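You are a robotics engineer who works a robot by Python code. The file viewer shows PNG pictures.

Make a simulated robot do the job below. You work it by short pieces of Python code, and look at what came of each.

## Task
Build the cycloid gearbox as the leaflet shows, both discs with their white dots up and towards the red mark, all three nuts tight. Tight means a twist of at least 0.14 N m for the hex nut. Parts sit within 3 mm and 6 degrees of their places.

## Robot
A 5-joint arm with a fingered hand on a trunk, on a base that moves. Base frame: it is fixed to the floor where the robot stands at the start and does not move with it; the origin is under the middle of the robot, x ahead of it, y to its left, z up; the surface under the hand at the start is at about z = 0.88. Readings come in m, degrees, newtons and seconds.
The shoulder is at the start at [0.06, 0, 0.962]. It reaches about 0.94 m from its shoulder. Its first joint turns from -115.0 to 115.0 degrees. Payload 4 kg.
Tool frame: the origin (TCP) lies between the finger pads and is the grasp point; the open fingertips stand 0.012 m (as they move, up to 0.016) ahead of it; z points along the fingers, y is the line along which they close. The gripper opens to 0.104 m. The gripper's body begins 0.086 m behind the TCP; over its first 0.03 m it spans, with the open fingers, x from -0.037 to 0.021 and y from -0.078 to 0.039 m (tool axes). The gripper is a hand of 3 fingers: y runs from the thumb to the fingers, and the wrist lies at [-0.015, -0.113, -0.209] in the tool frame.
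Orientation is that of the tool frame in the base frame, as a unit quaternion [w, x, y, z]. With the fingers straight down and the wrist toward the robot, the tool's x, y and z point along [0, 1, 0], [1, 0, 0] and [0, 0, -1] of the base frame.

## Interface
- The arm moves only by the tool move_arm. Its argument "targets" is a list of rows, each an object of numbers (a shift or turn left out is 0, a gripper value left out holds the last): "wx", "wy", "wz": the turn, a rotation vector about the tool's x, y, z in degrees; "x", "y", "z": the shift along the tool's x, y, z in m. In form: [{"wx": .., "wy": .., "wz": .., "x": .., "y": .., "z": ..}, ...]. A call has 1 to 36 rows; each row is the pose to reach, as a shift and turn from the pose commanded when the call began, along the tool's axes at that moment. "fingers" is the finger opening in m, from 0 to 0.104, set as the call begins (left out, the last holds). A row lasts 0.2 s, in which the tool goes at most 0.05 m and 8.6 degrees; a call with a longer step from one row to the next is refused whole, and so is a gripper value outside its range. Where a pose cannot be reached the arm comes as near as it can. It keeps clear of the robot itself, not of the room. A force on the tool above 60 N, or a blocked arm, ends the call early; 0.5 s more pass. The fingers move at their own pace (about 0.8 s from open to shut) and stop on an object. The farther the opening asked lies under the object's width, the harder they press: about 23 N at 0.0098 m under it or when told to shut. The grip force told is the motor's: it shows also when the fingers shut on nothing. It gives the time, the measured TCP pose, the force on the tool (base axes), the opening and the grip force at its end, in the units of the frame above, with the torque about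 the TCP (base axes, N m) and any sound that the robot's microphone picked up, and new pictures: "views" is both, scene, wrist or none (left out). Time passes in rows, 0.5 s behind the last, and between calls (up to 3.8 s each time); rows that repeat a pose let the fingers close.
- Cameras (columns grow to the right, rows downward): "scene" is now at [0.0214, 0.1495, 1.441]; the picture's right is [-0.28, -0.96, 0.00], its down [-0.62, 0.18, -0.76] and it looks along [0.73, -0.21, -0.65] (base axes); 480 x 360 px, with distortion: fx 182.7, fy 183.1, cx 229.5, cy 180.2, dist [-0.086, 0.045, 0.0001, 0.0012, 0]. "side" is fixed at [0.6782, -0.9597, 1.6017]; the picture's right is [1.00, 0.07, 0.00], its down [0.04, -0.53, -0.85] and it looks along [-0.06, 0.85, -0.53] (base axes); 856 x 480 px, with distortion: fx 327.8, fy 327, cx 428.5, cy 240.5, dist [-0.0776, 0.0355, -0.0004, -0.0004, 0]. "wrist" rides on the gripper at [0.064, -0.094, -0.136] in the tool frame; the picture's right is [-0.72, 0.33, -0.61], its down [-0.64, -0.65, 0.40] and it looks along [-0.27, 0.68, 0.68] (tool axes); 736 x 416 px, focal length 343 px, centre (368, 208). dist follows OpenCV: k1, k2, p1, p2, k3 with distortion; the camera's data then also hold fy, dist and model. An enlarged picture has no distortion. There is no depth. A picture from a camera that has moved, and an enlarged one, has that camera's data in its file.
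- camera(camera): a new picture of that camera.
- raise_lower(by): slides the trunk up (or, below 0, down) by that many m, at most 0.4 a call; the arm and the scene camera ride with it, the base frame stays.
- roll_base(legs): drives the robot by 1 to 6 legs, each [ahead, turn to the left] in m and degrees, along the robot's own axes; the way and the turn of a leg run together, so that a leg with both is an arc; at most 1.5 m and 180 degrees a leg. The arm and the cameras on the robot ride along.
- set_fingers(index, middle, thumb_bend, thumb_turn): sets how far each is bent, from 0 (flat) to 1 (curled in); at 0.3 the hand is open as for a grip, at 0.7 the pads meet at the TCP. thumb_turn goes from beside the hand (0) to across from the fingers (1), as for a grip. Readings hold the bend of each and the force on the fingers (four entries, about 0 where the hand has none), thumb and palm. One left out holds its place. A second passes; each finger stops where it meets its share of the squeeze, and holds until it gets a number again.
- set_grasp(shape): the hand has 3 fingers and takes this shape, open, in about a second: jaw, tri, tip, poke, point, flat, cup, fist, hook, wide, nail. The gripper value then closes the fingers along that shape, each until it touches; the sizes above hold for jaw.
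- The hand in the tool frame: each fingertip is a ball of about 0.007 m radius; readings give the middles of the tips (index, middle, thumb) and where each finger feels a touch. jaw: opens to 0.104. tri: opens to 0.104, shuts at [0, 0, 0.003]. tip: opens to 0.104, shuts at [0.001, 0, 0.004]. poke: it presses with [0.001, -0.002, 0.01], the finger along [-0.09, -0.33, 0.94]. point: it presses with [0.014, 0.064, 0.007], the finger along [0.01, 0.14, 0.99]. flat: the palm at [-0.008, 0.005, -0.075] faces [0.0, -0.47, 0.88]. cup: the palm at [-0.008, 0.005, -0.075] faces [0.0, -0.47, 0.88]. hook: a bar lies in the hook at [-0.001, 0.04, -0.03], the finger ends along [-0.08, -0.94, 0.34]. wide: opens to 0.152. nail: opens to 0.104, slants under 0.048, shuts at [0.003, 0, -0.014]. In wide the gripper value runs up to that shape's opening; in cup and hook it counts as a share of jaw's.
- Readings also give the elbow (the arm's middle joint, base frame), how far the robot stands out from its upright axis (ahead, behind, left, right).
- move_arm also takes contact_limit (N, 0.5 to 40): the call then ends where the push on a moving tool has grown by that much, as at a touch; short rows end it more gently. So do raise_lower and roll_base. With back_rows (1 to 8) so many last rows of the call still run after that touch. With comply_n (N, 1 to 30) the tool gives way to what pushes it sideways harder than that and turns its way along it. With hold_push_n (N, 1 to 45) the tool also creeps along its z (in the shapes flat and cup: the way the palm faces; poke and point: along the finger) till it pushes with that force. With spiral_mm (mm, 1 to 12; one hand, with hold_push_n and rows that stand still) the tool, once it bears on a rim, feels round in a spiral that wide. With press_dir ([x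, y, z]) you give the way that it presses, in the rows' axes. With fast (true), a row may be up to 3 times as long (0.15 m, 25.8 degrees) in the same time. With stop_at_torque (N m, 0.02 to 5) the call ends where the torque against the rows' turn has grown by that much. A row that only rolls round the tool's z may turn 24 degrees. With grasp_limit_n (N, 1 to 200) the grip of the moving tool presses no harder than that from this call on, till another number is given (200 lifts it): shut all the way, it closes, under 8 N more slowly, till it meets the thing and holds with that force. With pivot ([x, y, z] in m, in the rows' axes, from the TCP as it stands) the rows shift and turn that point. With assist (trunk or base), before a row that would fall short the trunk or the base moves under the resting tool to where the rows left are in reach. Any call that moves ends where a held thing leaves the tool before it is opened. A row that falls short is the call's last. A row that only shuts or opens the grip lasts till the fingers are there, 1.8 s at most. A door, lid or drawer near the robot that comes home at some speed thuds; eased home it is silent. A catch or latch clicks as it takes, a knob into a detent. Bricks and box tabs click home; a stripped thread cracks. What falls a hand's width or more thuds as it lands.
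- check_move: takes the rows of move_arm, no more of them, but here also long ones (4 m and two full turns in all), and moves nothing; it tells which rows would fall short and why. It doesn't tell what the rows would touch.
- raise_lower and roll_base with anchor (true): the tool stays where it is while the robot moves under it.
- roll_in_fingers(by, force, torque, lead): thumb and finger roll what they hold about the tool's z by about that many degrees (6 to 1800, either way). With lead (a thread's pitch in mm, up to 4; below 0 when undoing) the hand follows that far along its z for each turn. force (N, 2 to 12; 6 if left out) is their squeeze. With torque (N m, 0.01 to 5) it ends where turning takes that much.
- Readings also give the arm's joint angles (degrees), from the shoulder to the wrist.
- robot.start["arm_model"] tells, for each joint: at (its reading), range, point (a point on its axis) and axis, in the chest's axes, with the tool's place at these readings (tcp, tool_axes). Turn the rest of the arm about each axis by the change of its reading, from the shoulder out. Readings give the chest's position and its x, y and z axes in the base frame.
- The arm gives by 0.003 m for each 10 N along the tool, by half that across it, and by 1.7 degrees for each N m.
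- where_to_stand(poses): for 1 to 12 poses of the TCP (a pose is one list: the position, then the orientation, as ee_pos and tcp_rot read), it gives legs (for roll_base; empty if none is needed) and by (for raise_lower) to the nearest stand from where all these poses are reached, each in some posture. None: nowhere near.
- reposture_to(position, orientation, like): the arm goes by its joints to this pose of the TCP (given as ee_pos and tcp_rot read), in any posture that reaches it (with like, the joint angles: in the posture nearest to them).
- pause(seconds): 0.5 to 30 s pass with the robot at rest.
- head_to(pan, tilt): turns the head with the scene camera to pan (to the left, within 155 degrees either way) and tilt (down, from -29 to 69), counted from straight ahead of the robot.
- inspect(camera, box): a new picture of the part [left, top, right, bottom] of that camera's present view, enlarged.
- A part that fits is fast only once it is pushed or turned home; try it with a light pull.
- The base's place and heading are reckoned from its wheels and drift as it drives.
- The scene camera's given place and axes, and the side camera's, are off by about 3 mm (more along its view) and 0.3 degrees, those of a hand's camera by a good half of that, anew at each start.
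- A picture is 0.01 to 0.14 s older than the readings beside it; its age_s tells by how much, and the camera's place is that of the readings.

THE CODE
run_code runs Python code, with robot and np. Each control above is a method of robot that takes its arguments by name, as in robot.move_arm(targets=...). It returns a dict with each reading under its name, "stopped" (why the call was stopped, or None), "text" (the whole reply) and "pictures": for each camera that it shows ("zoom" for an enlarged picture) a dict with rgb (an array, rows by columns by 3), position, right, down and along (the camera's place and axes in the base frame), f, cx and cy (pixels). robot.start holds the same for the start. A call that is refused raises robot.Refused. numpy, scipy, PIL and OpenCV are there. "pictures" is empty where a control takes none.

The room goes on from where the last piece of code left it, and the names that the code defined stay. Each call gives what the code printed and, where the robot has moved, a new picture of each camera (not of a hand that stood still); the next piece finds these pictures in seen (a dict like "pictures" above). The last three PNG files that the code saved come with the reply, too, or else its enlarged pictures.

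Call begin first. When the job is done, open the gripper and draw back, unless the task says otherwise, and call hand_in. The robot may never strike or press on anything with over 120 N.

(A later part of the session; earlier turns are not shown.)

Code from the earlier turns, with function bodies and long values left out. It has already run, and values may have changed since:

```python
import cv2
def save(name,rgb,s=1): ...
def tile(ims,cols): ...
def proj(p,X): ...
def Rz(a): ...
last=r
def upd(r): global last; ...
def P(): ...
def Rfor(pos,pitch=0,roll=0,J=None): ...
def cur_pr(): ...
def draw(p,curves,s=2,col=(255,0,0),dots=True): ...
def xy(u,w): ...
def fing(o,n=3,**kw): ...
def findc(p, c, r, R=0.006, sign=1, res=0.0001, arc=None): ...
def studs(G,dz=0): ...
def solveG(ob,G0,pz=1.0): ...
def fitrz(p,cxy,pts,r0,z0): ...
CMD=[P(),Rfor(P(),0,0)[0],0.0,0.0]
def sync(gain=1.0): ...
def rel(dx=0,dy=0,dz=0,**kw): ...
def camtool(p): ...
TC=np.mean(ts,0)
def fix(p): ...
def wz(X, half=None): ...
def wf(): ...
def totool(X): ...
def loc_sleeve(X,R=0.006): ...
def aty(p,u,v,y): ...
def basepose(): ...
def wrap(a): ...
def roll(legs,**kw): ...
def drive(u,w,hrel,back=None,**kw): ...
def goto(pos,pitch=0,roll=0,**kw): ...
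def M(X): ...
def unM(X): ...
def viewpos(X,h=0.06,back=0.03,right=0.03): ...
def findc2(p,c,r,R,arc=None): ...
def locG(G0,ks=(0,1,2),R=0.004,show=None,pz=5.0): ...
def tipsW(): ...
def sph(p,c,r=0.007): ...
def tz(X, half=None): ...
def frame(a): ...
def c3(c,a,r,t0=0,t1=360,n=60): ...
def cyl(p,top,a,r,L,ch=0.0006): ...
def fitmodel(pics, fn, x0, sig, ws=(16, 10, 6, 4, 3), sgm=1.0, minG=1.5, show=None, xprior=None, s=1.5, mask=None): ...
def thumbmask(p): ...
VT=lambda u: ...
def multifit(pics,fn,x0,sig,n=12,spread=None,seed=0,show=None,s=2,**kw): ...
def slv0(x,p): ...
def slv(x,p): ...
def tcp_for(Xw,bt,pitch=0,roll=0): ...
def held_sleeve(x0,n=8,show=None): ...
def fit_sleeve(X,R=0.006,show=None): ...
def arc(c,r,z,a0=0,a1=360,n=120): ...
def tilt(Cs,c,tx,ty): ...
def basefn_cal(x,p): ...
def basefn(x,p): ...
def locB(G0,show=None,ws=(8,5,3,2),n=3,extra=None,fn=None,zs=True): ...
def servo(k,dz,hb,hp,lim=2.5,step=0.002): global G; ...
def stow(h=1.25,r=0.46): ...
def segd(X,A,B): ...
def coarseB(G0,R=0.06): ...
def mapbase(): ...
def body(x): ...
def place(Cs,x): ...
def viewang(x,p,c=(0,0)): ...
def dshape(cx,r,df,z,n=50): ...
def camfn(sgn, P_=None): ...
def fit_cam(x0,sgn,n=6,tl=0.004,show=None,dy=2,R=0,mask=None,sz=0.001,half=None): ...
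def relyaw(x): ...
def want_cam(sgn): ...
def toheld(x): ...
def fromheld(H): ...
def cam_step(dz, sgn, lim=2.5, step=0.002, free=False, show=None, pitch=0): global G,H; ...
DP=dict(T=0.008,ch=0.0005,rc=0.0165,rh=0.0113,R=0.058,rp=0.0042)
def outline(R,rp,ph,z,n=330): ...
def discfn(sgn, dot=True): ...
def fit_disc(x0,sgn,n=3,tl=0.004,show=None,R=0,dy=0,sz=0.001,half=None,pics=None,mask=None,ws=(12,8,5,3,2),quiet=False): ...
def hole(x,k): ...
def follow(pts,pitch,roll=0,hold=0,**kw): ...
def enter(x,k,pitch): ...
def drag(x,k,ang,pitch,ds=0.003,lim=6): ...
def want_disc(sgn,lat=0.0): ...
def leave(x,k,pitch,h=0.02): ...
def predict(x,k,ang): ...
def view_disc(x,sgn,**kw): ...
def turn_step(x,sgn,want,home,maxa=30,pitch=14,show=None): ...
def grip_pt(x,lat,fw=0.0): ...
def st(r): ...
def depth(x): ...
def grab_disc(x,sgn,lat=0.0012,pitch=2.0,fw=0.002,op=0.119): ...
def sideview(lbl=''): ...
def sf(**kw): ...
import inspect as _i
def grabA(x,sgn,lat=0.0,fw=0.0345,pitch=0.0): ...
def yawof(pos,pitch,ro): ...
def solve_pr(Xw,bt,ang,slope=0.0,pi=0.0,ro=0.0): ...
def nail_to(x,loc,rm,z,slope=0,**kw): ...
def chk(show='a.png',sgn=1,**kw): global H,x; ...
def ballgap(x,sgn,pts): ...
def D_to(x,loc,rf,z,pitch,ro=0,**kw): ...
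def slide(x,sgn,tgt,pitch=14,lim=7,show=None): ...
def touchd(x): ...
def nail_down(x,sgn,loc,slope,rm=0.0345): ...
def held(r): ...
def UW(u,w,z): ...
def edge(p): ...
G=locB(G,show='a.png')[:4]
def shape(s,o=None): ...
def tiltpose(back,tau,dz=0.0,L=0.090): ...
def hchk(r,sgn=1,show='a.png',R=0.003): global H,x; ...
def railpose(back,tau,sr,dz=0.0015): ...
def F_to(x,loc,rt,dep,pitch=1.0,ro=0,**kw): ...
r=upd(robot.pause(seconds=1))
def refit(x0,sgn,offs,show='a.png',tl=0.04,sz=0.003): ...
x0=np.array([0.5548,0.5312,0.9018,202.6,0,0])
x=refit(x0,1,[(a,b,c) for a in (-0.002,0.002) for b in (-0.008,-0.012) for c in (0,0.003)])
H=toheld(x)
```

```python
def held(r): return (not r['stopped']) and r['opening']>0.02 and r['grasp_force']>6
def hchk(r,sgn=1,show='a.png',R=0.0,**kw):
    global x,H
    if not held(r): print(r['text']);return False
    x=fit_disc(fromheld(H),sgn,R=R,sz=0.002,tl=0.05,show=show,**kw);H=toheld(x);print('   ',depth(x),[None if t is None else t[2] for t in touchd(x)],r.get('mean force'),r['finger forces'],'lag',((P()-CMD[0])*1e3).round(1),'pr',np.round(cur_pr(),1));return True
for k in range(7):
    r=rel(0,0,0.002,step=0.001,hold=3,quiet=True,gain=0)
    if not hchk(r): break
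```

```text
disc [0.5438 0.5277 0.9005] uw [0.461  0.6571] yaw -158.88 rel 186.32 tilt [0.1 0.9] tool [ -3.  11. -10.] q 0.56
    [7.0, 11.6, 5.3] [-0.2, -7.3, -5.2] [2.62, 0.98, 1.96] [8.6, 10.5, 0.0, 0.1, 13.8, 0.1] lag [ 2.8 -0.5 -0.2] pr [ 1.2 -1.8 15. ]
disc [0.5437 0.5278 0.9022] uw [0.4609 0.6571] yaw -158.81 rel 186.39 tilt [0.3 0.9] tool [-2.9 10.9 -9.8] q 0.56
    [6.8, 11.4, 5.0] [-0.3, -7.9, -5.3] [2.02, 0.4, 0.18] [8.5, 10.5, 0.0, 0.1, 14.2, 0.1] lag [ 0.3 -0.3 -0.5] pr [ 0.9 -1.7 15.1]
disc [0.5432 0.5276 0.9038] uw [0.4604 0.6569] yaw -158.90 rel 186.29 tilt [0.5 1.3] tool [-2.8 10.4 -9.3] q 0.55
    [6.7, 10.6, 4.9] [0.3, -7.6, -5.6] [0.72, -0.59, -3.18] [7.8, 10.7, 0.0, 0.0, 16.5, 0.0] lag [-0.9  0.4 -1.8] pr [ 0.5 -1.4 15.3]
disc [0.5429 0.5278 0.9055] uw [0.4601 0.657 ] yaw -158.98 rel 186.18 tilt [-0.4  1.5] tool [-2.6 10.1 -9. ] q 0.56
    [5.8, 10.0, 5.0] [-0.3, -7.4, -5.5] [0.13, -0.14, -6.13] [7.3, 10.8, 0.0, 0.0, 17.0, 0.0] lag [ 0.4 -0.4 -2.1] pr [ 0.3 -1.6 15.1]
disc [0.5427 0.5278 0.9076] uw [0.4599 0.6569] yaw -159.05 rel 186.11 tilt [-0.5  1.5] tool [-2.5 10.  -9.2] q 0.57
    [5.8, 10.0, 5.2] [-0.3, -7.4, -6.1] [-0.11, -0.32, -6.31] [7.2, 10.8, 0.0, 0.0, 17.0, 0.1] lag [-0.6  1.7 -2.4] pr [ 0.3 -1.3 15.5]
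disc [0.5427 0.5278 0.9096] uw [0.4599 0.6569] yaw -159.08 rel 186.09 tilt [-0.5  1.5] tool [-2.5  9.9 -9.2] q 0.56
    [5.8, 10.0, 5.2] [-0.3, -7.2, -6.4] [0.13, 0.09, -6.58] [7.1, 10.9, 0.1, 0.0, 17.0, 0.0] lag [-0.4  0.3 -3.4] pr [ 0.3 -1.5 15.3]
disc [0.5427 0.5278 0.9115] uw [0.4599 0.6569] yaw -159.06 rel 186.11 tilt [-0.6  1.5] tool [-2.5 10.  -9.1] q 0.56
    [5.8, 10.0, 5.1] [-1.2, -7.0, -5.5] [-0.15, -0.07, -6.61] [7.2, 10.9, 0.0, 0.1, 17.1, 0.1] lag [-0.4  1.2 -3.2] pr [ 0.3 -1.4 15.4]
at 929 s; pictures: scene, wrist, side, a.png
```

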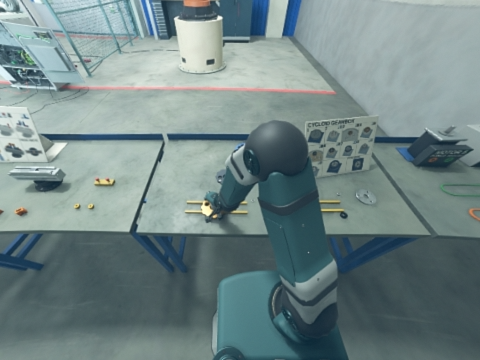

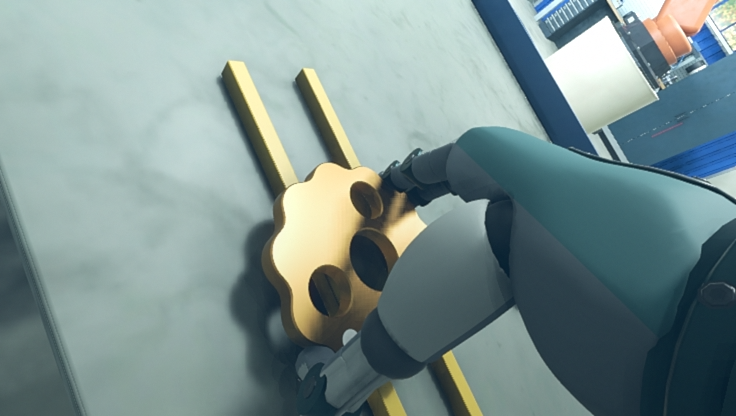

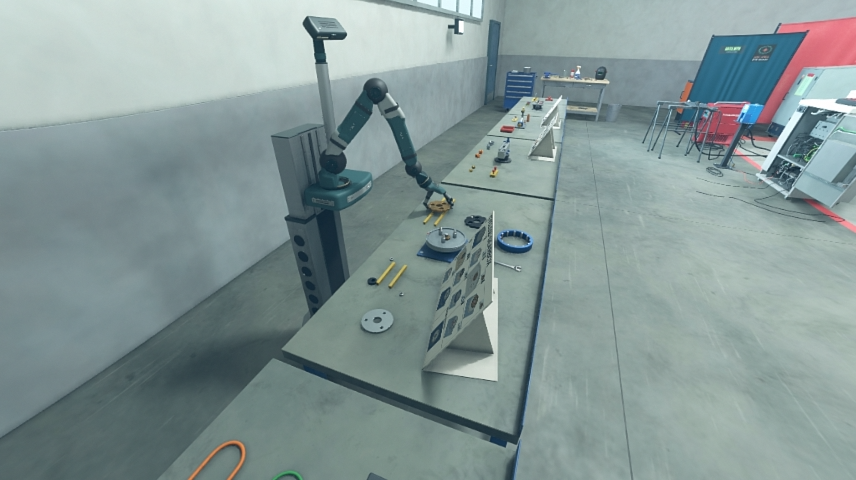

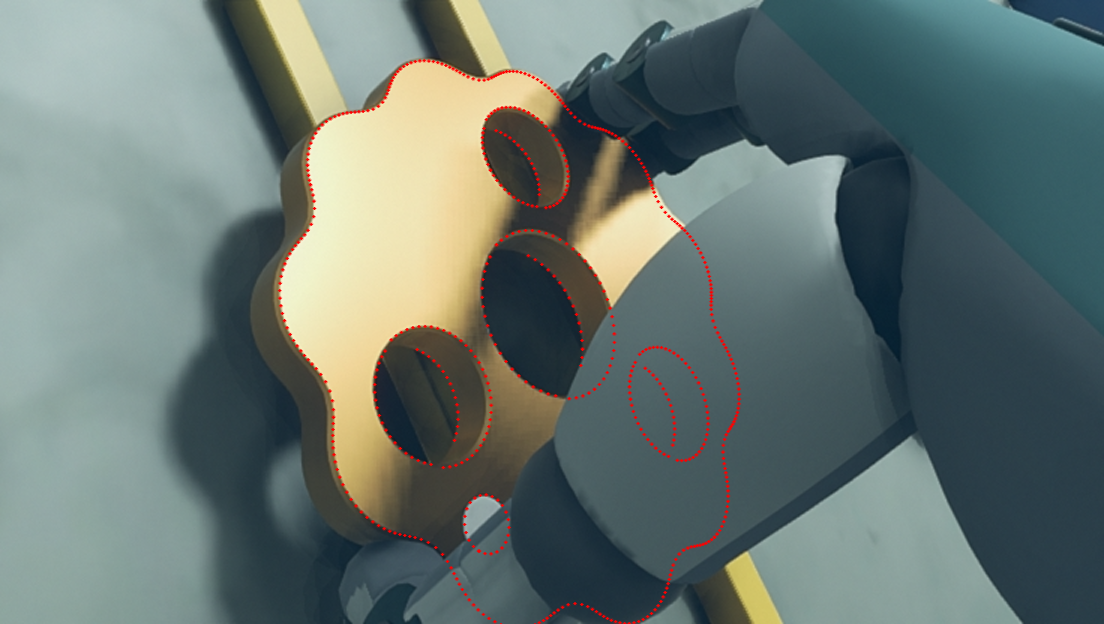

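```python
e=UW(0.47,0.60,0)-UW(0.47,0.66,0)
r=goto(CMD[0]+e,CMD[2]+1.5,CMD[3],step=0.006,astep=1,hold=3,gain=0,quiet=True);ok=hchk(r)
if ok: r=goto(CMD[0]-e*0.5,CMD[2],CMD[3],step=0.01,astep=1.5,hold=3,gain=0,quiet=True);ok=hchk(r)
if ok: r=upd(robot.pause(seconds=3));ok=hchk(r)
```

```text
disc [0.527  0.4687 0.9116] uw [0.4601 0.5957] yaw -165.80 rel 186.24 tilt [-0.1 -0.1] tool [-2.5 10.1 -8.9] q 0.55
    [5.7, 10.0, 4.7] [-0.2, -7.9, -6.0] [0.11, 0.1, -6.31] [7.1, 10.9, 0.1, 0.0, 17.2, 0.1] lag [-1.3 -0.1 -0.5] pr [ 1.7 -1.8  8.4]
disc [0.5347 0.4983 0.9116] uw [0.4599 0.6263] yaw -162.37 rel 186.13 tilt [-0.2 -0.2] tool [-2.5 10.  -8.9] q 0.57
    [5.8, 10.0, 4.7] [-0.2, -8.1, -6.0] [0.07, 0.21, -6.44] [7.2, 10.8, 0.0, 0.0, 17.3, 0.0] lag [-1.5 -0.6  0.3] pr [ 1.7 -1.9 11.8]
disc [0.5348 0.4983 0.9115] uw [0.4599 0.6263] yaw -162.34 rel 186.16 tilt [-0.2 -0.2] tool [-2.5 10.1 -8.9] q 0.57
    [5.7, 10.0, 4.6] [-1.0, -7.7, -5.9] [0.01, 0.18, -6.4] [7.2, 10.8, 0.0, 0.0, 17.1, 0.0] lag [-1.6 -0.7  0.3] pr [ 1.7 -1.9 11.8]
at 936 s; pictures: scene, wrist, side, a.png
```

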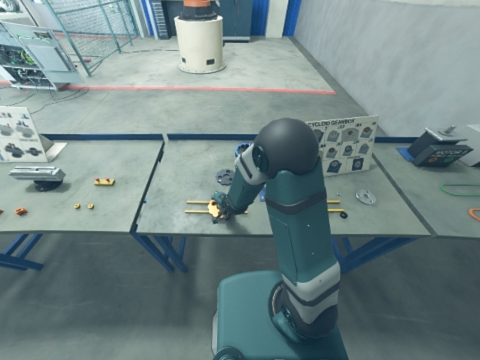

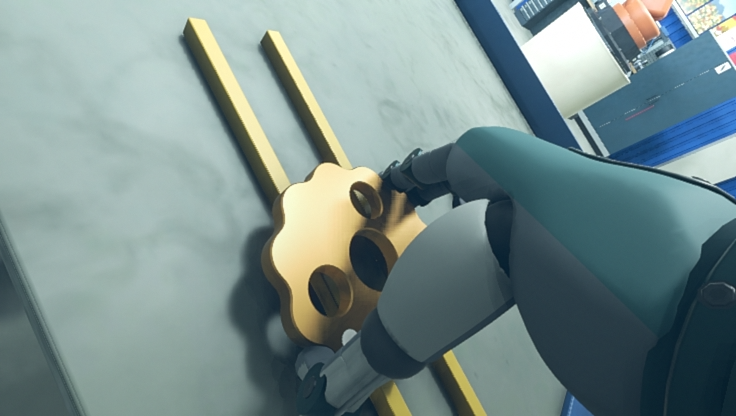

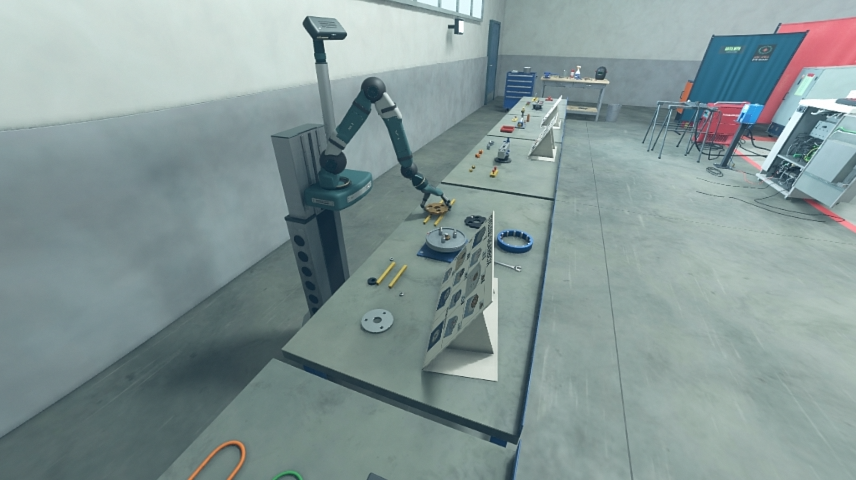

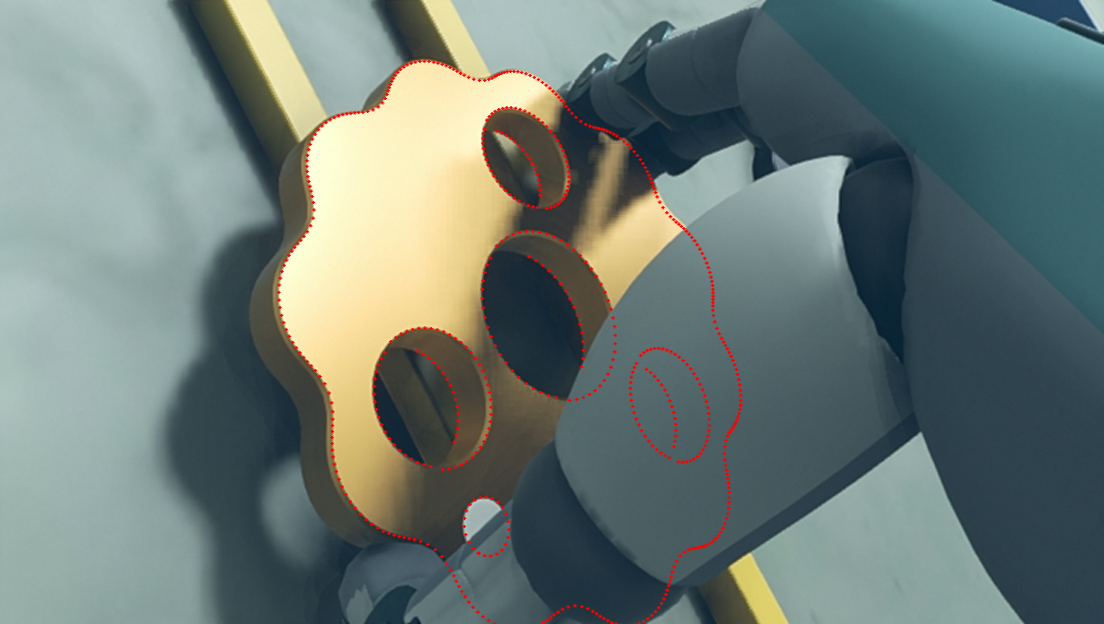

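```python
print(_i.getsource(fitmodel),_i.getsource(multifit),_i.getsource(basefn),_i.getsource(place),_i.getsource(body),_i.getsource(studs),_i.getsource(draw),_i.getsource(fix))
def disc_target(dz,sgn,ecc=0.0025):
    f=np.radians(G[3]+60);return np.array([G[0]-sgn*ecc*np.cos(f),G[1]-sgn*ecc*np.sin(f),G[2]+dz+DP['T']])
def held_pose(Xc,yaw,H_=None,maxlat=2.5,tl=0.0):
    # pose that puts the held body's origin at Xc with that yaw and no tilt along the reach
    H_=H if H_ is None else H_
    pi,ro=CMD[2],CMD[3]
    for k in range(12):
        p=tcp_for(Xc,H_[1],pi,ro);R_,az=Rfor(p,pi,ro);B=R_@H_[0];n=Rz(-az)@B[:,2]
        y=np.degrees(np.arctan2(B[1,0],B[0,0]));lat=-np.degrees(np.arcsin(n[1]));lon=np.degrees(np.arcsin(n[0]))
        pi+=lon+tl
        d=-wrap(yaw-y)/0.84;d=np.clip(lat+0.6*d,-maxlat,maxlat)/0.6-lat/0.6;ro+=d
    return tcp_for(Xc,H_[1],pi,ro),pi,ro,(round(lat,2),round(lon,2),round(wrap(y-yaw),2))
p_,pi,ro,info=held_pose(disc_target(0.022,1),G[3]+150);print(p_,pi,ro,info)
r=goto([CMD[0][0],CMD[0][1],p_[2]],CMD[2],CMD[3],step=0.007,hold=2,gain=0,quiet=True);ok=hchk(r)
if ok: r=goto(p_,pi,ro,step=0.01,astep=1.3,hold=4,gain=0);ok=hchk(r)
```

```text
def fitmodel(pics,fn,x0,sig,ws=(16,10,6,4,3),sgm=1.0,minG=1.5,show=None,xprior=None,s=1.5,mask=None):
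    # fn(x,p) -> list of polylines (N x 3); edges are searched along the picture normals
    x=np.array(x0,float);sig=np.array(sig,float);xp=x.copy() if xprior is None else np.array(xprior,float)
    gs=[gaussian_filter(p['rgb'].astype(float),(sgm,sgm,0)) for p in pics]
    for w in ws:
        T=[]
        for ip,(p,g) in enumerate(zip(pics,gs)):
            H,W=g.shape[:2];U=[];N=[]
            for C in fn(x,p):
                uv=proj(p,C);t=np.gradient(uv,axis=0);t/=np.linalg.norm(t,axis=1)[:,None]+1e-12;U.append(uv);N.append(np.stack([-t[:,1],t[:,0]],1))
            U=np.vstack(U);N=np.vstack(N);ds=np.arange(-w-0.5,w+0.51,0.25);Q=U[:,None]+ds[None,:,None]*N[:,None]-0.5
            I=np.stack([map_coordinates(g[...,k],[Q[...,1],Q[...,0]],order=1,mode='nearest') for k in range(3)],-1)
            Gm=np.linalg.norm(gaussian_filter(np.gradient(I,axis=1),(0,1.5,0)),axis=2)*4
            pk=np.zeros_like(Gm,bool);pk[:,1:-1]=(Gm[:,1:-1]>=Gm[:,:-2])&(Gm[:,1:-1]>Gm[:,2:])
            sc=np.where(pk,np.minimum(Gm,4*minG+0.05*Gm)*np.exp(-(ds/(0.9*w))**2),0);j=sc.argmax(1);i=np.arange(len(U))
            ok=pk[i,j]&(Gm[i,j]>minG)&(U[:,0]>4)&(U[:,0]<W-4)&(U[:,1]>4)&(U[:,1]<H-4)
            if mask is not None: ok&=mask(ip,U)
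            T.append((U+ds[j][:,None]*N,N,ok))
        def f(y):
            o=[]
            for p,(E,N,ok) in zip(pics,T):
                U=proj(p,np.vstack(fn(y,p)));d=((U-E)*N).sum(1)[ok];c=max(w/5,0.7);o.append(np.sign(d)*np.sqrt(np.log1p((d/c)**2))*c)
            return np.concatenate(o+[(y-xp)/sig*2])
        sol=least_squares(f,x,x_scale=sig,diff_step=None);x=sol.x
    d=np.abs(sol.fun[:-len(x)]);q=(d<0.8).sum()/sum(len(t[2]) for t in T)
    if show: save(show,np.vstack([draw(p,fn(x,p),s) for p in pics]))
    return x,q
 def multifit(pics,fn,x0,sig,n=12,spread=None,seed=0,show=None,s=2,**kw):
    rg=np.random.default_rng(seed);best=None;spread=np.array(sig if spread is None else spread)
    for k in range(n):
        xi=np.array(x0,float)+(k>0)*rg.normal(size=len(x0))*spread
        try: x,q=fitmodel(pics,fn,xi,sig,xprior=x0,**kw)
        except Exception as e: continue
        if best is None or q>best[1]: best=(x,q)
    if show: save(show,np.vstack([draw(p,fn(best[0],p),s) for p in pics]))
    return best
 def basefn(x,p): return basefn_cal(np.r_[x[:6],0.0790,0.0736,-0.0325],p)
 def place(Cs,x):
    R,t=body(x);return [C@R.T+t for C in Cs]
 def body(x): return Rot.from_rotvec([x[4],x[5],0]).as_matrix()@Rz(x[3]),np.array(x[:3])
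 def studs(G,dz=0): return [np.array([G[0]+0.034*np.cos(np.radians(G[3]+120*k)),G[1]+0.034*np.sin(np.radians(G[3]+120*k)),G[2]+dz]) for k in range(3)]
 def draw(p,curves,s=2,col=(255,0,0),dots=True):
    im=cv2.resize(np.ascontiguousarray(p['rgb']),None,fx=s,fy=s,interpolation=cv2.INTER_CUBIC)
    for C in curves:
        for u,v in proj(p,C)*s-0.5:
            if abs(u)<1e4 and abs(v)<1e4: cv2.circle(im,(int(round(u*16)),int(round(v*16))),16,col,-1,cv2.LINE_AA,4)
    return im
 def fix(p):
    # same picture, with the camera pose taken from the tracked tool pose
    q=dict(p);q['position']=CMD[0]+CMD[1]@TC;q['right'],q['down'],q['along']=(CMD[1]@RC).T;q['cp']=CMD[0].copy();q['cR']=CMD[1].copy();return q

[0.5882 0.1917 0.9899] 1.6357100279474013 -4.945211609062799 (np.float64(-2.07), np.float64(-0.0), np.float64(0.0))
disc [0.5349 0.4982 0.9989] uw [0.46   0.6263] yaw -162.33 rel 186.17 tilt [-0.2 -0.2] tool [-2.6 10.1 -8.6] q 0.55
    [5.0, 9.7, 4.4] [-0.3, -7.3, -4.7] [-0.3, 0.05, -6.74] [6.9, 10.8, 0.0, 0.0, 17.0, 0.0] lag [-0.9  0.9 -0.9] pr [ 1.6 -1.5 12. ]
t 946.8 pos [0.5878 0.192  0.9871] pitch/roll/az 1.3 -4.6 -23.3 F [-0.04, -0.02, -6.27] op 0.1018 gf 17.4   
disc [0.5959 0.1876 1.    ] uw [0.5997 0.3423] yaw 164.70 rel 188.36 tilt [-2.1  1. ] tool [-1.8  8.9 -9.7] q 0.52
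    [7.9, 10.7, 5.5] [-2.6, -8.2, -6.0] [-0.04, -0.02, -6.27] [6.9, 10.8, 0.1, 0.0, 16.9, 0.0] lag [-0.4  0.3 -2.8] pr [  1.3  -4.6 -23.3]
at 947 s; pictures: scene, wrist, side, a.png
```

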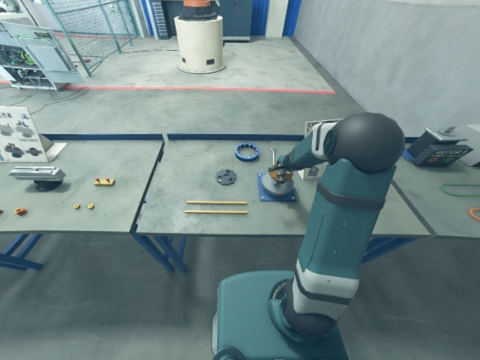

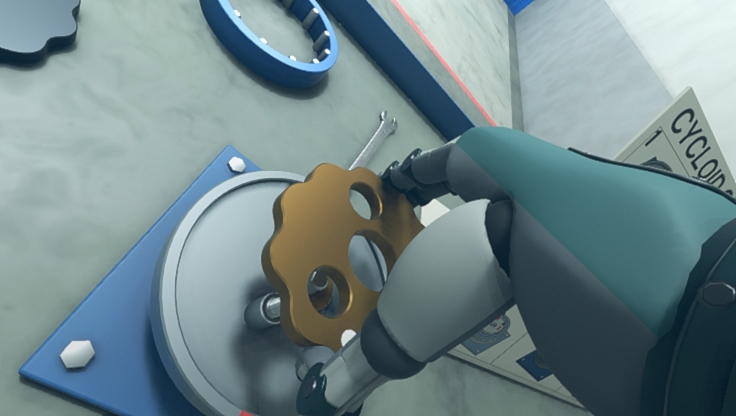

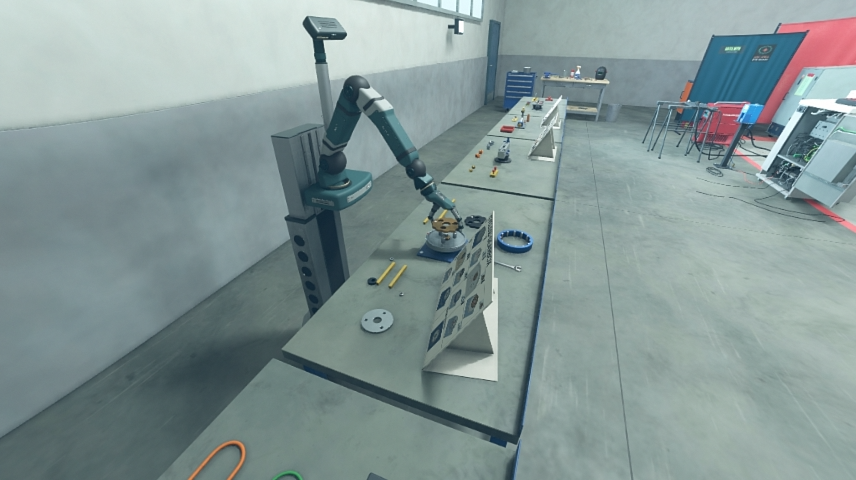

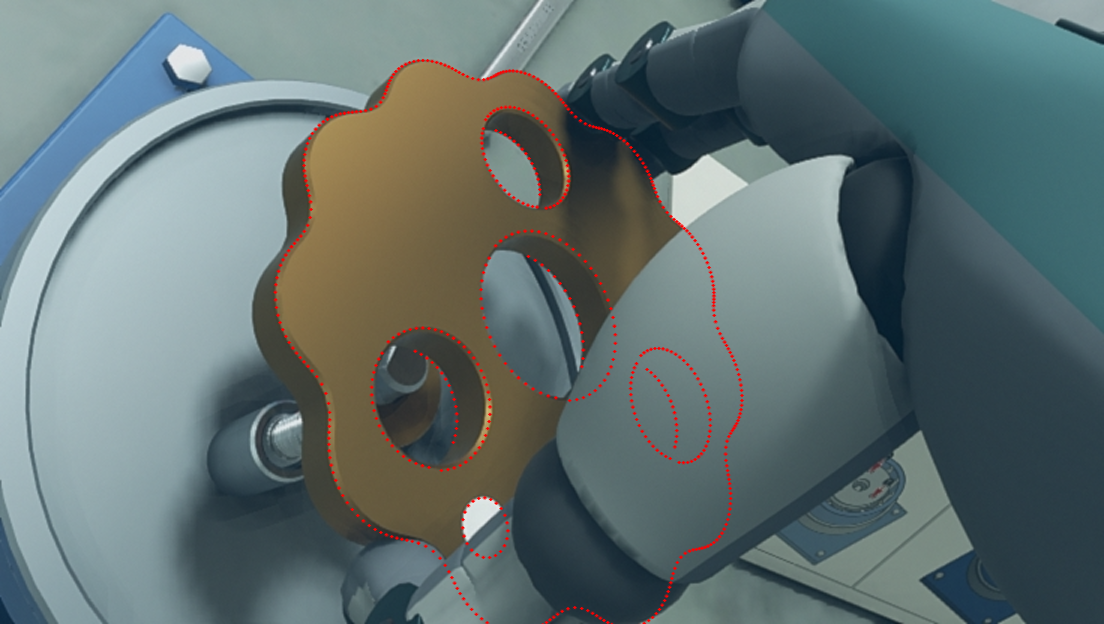

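```python
from matplotlib.path import Path as _P
HANDPOLY=np.array([[470,122],[736,150],[736,416],[290,416],[290,345],[335,335],[360,310],[400,235],[425,205],[378,185],[380,160],[440,140]],np.float32)
def inpoly(poly,uv): return np.array([cv2.pointPolygonTest(poly,(float(a),float(b)),False)>=0 for a,b in uv])
def vis_disc(X,xd,mar=0.0012,Rr=0.0564):
    o=CMD[0]+CMD[1]@TC;R_,t_=body(xd);ol=R_.T@(o-t_);Xl=(X-t_)@R_;v=np.ones(len(X),bool)
    hs=[(np.zeros(2),DP['rc'])]+[(0.034*np.array([np.cos(a),np.sin(a)]),DP['rh']) for a in np.radians([-30,90,210])]
    for z in (0,-DP['T']/2,-DP['T']):
        s=(z-ol[2])/(Xl[:,2]-ol[2]);Q=ol[:2]+(Xl[:,:2]-ol[:2])*s[:,None];inn=np.linalg.norm(Q,axis=1)<Rr+mar
        for c,r_ in hs: inn&=np.linalg.norm(Q-c,axis=1)>r_-mar*0.4
        v&=~(inn&(s<1))
    return v
def runs(m,minlen=5):
    out=[];i=0
    while i<len(m):
        if m[i]:
            j=i
            while j<len(m) and m[j]: j+=1
            if j-i>=minlen: out.append(slice(i,j))
            i=j
        else: i+=1
    return out
def locB_occ(G0,visfn,show=None,poly=None,extra=None,ws=(10,6,4,3,2)):
    pf=fix(dict(f=343.1,cx=368.,cy=208.));poly=HANDPOLY if poly is None else poly
    fn0=basefn if extra is None else (lambda y,p: basefn(y,p)+extra(y))
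    x0=np.r_[G0[:4],0,0];Cs=fn0(x0,None);sel=[]
    for i,C in enumerate(Cs):
        uv=proj(pf,C);m=visfn(C)&~inpoly(poly,uv)&(uv[:,1]<414)&(uv[:,0]>1);sel+=[(i,s) for s in runs(m)]
    fn=lambda y,p:(lambda C:[C[i][s] for i,s in sel])(fn0(y,p))
    pics=[wz([G0[0],G0[1],G0[2]-0.033],290)]+[wz(s) for k,s in enumerate(studs(G0)) if any(i==k for i,_ in sel)]
    y,q=fitmodel(pics[:1],fn,x0,[.003,.003,.002,.3,.005,.005],ws=(10,6,4,3),minG=2)
    y,q=multifit(pics,fn,y,[.003,.003,.002,.3,.005,.005],n=3,spread=[.0003,.0003,.0002,0,0,0],ws=ws,minG=2)
    if show: save(show,tile([draw(p,fn(y,p),1) for p in pics],2))
    print('base',y[:4],'tilt',np.degrees(y[4:]).round(2),'q %.2f'%q,'studs seen',len(pics)-1);return y[:4]
def disc_step(dz,sgn,lim=3,step=0.002,free=False,ecc=0.0025,**kw):
    global G,x,H
    p_,pi,ro,info=held_pose(disc_target(dz,sgn,ecc),G[3]+150,**kw)
    r=goto(p_,pi,ro,step=step,astep=0.7,hold=3,gain=0,quiet=True) if free else goto(p_,pi,ro,step=step,astep=0.7,contact_limit=lim,gain=0,quiet=True)
    stp=r['stopped']
    r=upd(robot.pause(seconds=0.6))
    if not hchk(r,sgn,show='a.png'): return None
    G=locB_occ(G,lambda C:vis_disc(C,x),show='b.png')
    d=x[:3]-disc_target(0,sgn,ecc);print('  >>> off xy',(d[:2]*1e3).round(2),'dz %.1f'%(d[2]*1e3),'dyaw %.2f'%wrap(x[3]-G[3]-150),info,stp or '');return r
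r=disc_step(0.006,1,free=True,step=0.004)
r=disc_step(-0.011,1)
```

```text
disc [0.5966 0.1866 0.9834] uw [0.6007 0.3415] yaw 164.64 rel 188.35 tilt [-2.1  1.1] tool [-1.7  8.7 -9.9] q 0.54
    [7.9, 10.7, 5.8] [-3.2, -9.3, -6.6] [0.23, -0.32, -6.22] [6.8, 10.7, 0.1, 0.0, 16.9, 0.1] lag [-1.7  1.  -1.5] pr [  1.3  -4.6 -23.3]
base [ 0.5983  0.1888  0.9681 14.9339] tilt [-0.1  -0.44] q 0.53 studs seen 1
  >>> off xy [-1.    0.18] dz 5.6 dyaw -0.29 (np.float64(-2.44), np.float64(0.0), np.float64(0.0)) 
disc [0.5975 0.1864 0.9668] uw [0.6008 0.3413] yaw 164.58 rel 188.28 tilt [-2.5  1.3] tool [ -1.8   8.5 -10. ] q 0.50
    [7.7, 10.6, 6.0] [-2.2, -9.0, -7.4] [0.11, 0.35, -6.48] [6.9, 10.8, 0.0, 0.0, 16.9, 0.1] lag [-0.3  0.3 -1. ] pr [  1.6  -5.  -23.2]
base [ 0.5987  0.1893  0.968  15.1015] tilt [-0.11 -0.4 ] q 0.44 studs seen 2
  >>> off xy [-0.53 -0.48] dz -10.8 dyaw -0.52 (np.float64(-2.5), np.float64(-0.0), np.float64(-0.13))
at 952 s; pictures: scene, wrist, side, a.png, b.png
```

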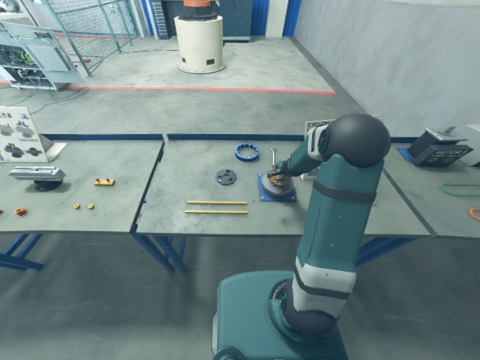

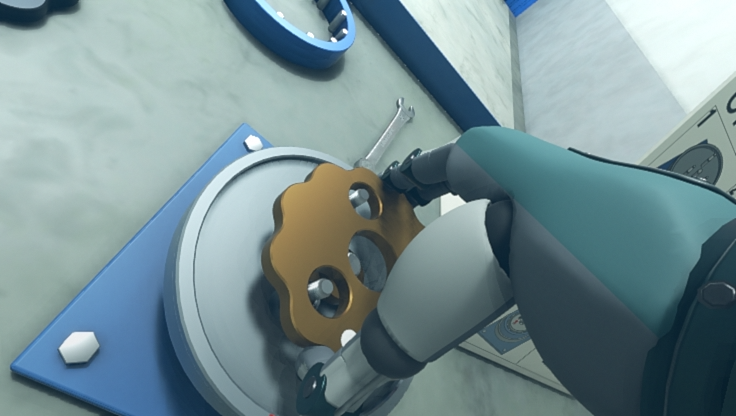

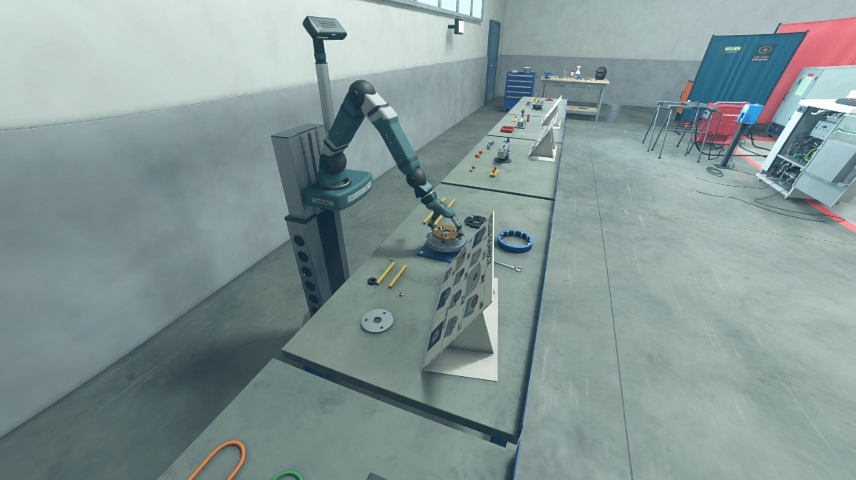

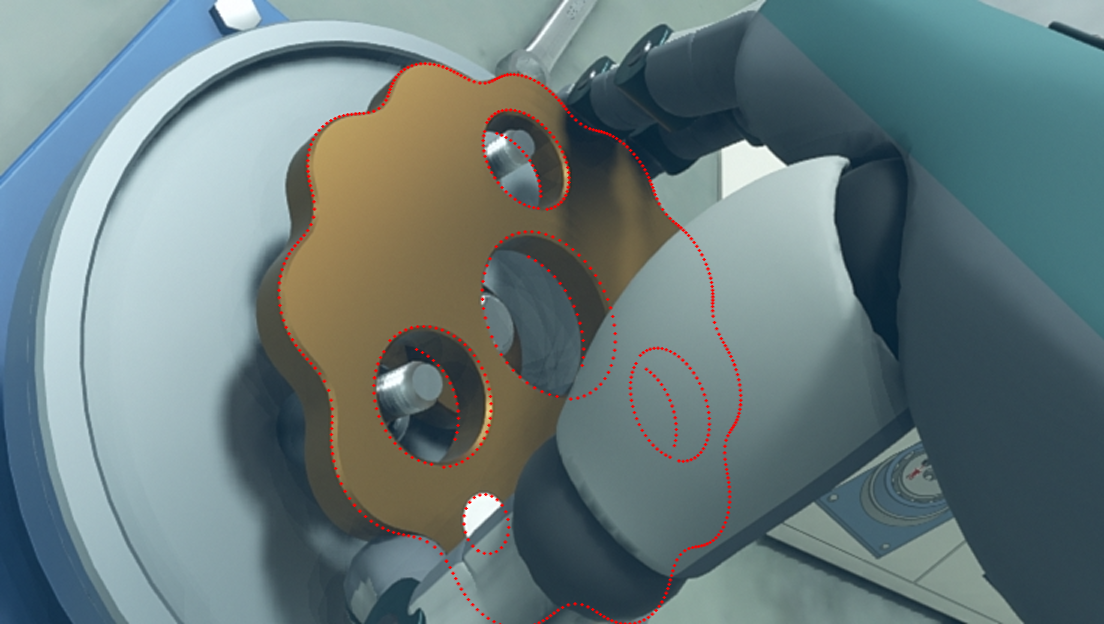

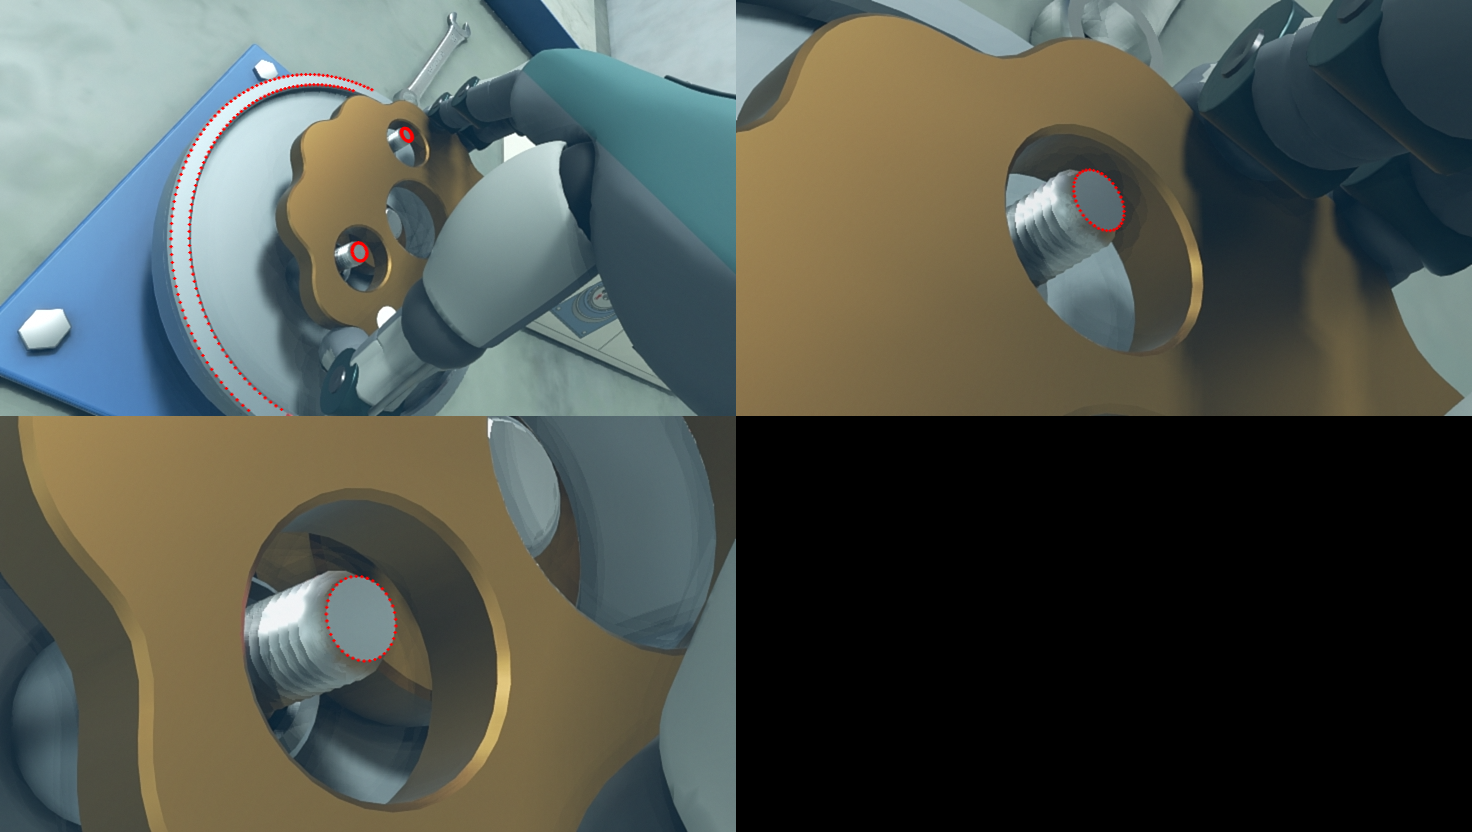

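```python
r=disc_step(-0.021,1,ecc=0.001,maxlat=2.2)
if r is not None: r=disc_step(-0.0245,1,ecc=0.0024,maxlat=1.8,step=0.001)
```

```text
disc [0.5984 0.1884 0.9566] uw [0.6008 0.343 ] yaw 164.14 rel 187.61 tilt [-1.7  0.6] tool [ -1.7   8.5 -10. ] q 0.53
    [7.9, 10.7, 6.0] [-2.3, -8.3, -6.8] [0.02, -0.08, -6.46] [6.9, 10.8, 0.1, 0.0, 17.0, 0.0] lag [-0.1 -0.3 -1. ] pr [  1.9  -4.1 -23.1]
base [ 0.5984  0.1886  0.9675 15.009 ] tilt [-0.04 -0.35] q 0.41 studs seen 2
  >>> off xy [0.25 0.76] dz -20.4 dyaw -0.86 (np.float64(-2.2), np.float64(0.0), np.float64(-1.13)) 
disc [0.5977 0.1864 0.9525] uw [0.6008 0.3416] yaw 164.12 rel 187.82 tilt [-0.4  0.2] tool [-1.7  8.4 -9.9] q 0.51
    [8.1, 10.4, 5.9] [-2.3, -9.0, -6.9] [-0.63, 1.35, -5.66] [7.1, 10.6, 0.0, 0.1, 17.8, 0.0] lag [-1.6  0.8 -1. ] pr [  1.9  -4.4 -23.3]
base [ 0.5983  0.188   0.968  14.8505] tilt [ 0.04 -0.29] q 0.41 studs seen 2
  >>> off xy [0.1 0.7] dz -25.1 dyaw -0.73 (np.float64(-1.8), np.float64(0.0), np.float64(-1.05))
at 956 s; pictures: scene, wrist, side, a.png, b.png
```

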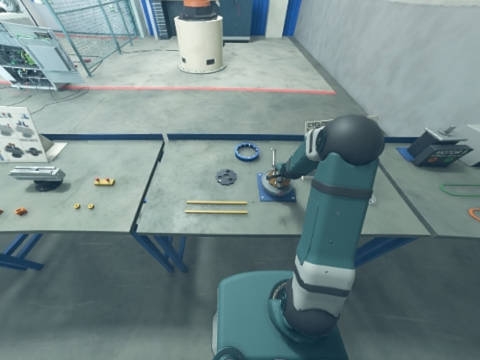

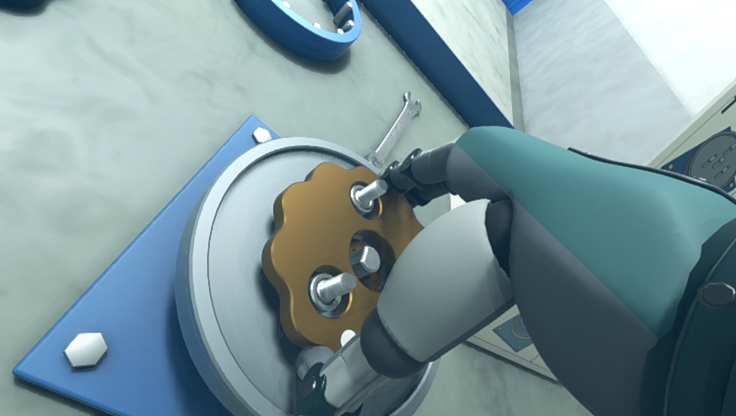

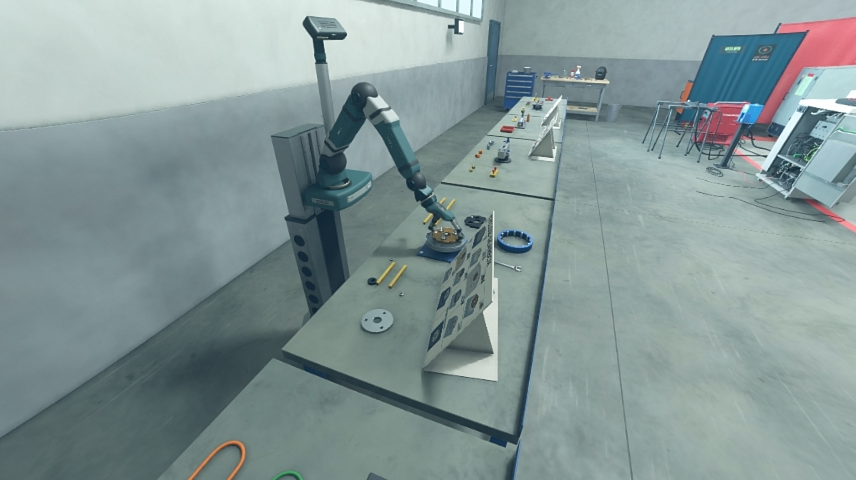

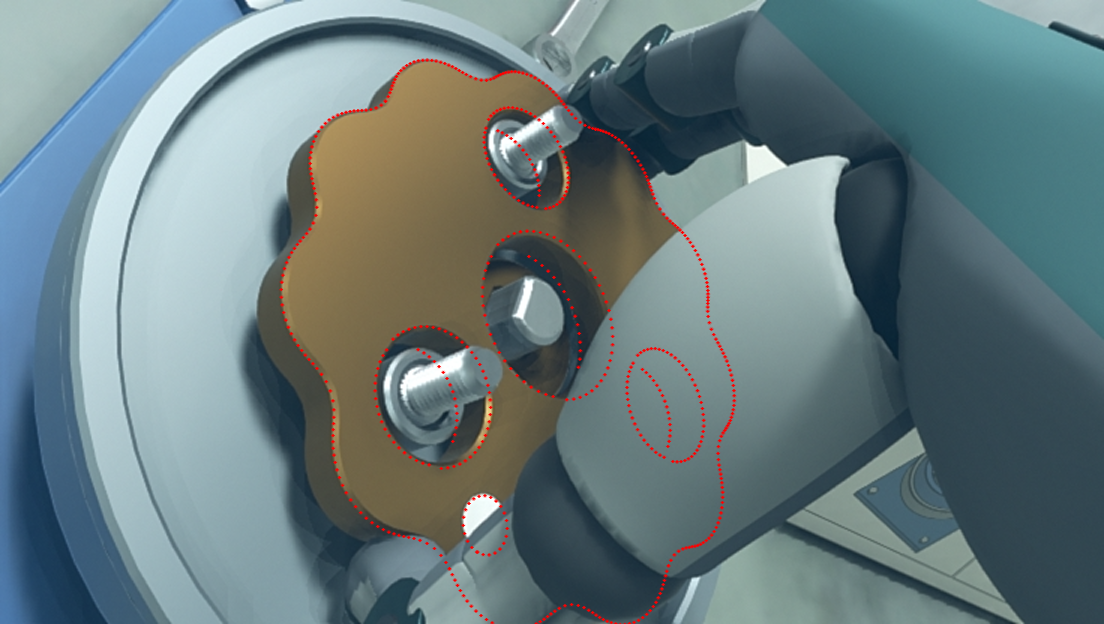

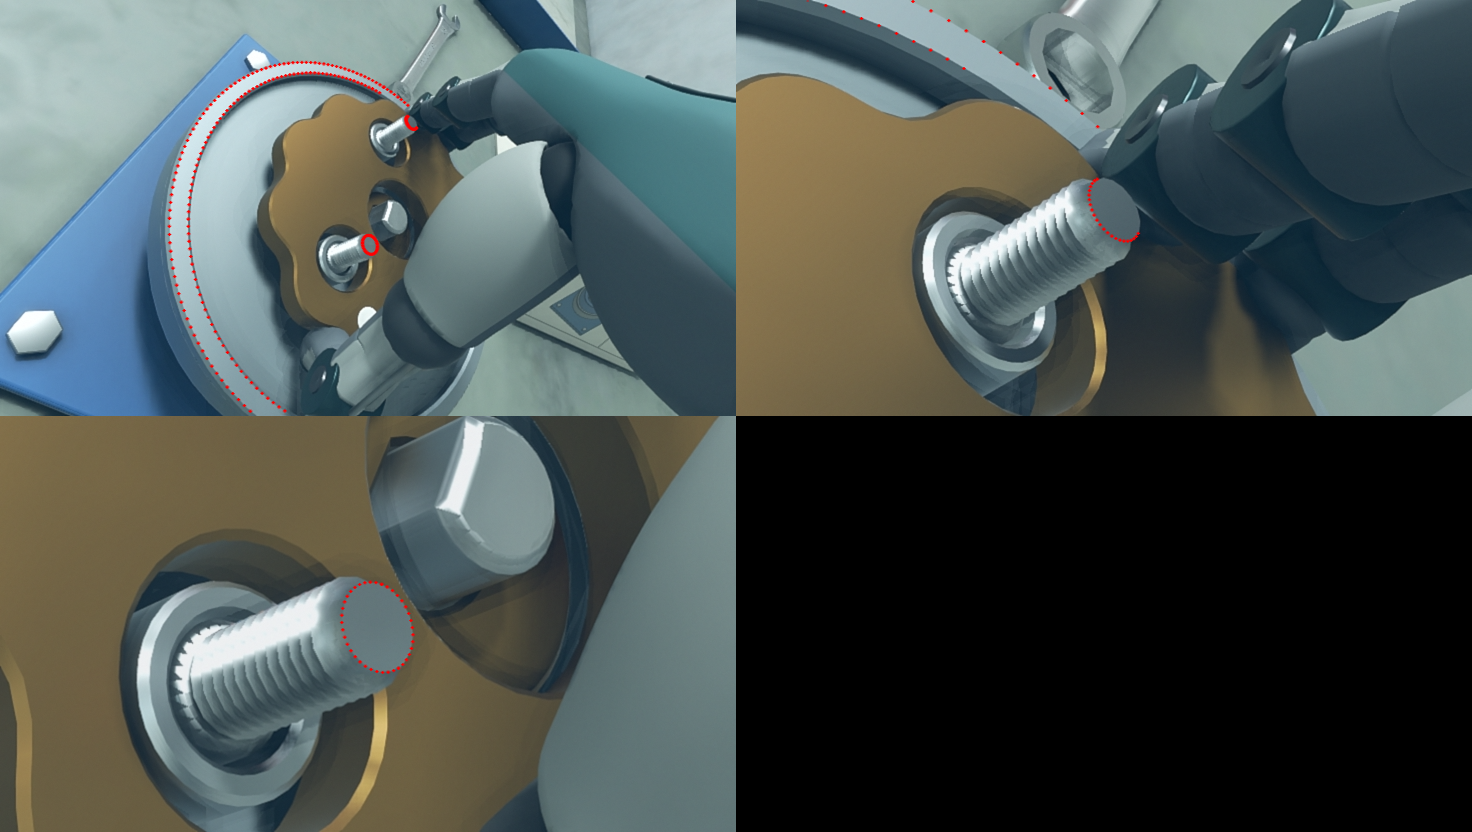

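```python
r=disc_step(-0.031,1,ecc=0.0022,maxlat=1.5,step=0.0008,lim=3.5);st(r);print(touchd(x))
```

```text
disc [0.5975 0.1867 0.9518] uw [0.6005 0.3424] yaw 164.02 rel 187.71 tilt [-0.1  0.2] tool [ -1.4   8.1 -10.1] q 0.50
    [8.3, 10.4, 7.9] [-2.7, -9.0, -7.0] [-1.63, 1.75, -4.47] [6.8, 10.3, 0.0, 0.1, 19.2, 0.1] lag [-0.3  1.2  0. ] pr [  1.8  -4.4 -23.2]
base [ 0.5985  0.1882  0.9677 14.8644] tilt [-0.02 -0.4 ] q 0.40 studs seen 2
  >>> off xy [-0.45  0.56] dz -25.5 dyaw -0.84 (np.float64(-1.08), np.float64(-0.0), np.float64(0.0)) stopped in row 5: the force on the tool changed by as much as was asked; the commanded pose now lies on the row's line, as far along as the tool got
   F [-1.63, 1.75, -4.47] T [0.05, 0.03, 0.04] z 0.9414 op 0.1017 gf 18.0 ff [6.8, 10.3, 0.0, 0.1, 19.2, 0.1] 
   tips [[0.0081, 0.0688, -0.0001], [-0.0118, 0.0695, 0.003], [0.0015, -0.0484, -0.0043]] 
   touch [[0.0063, 0.061, -0.0059], [-0.0102, 0.0653, 0.0014], [0.0012, -0.0436, -0.005]]
[[-53.5, -4.0, -2.7], [-56.9, 13.1, -9.0], [51.2, -5.8, -7.0]]
at 958 s; pictures: scene, wrist, side, a.png, b.png
```

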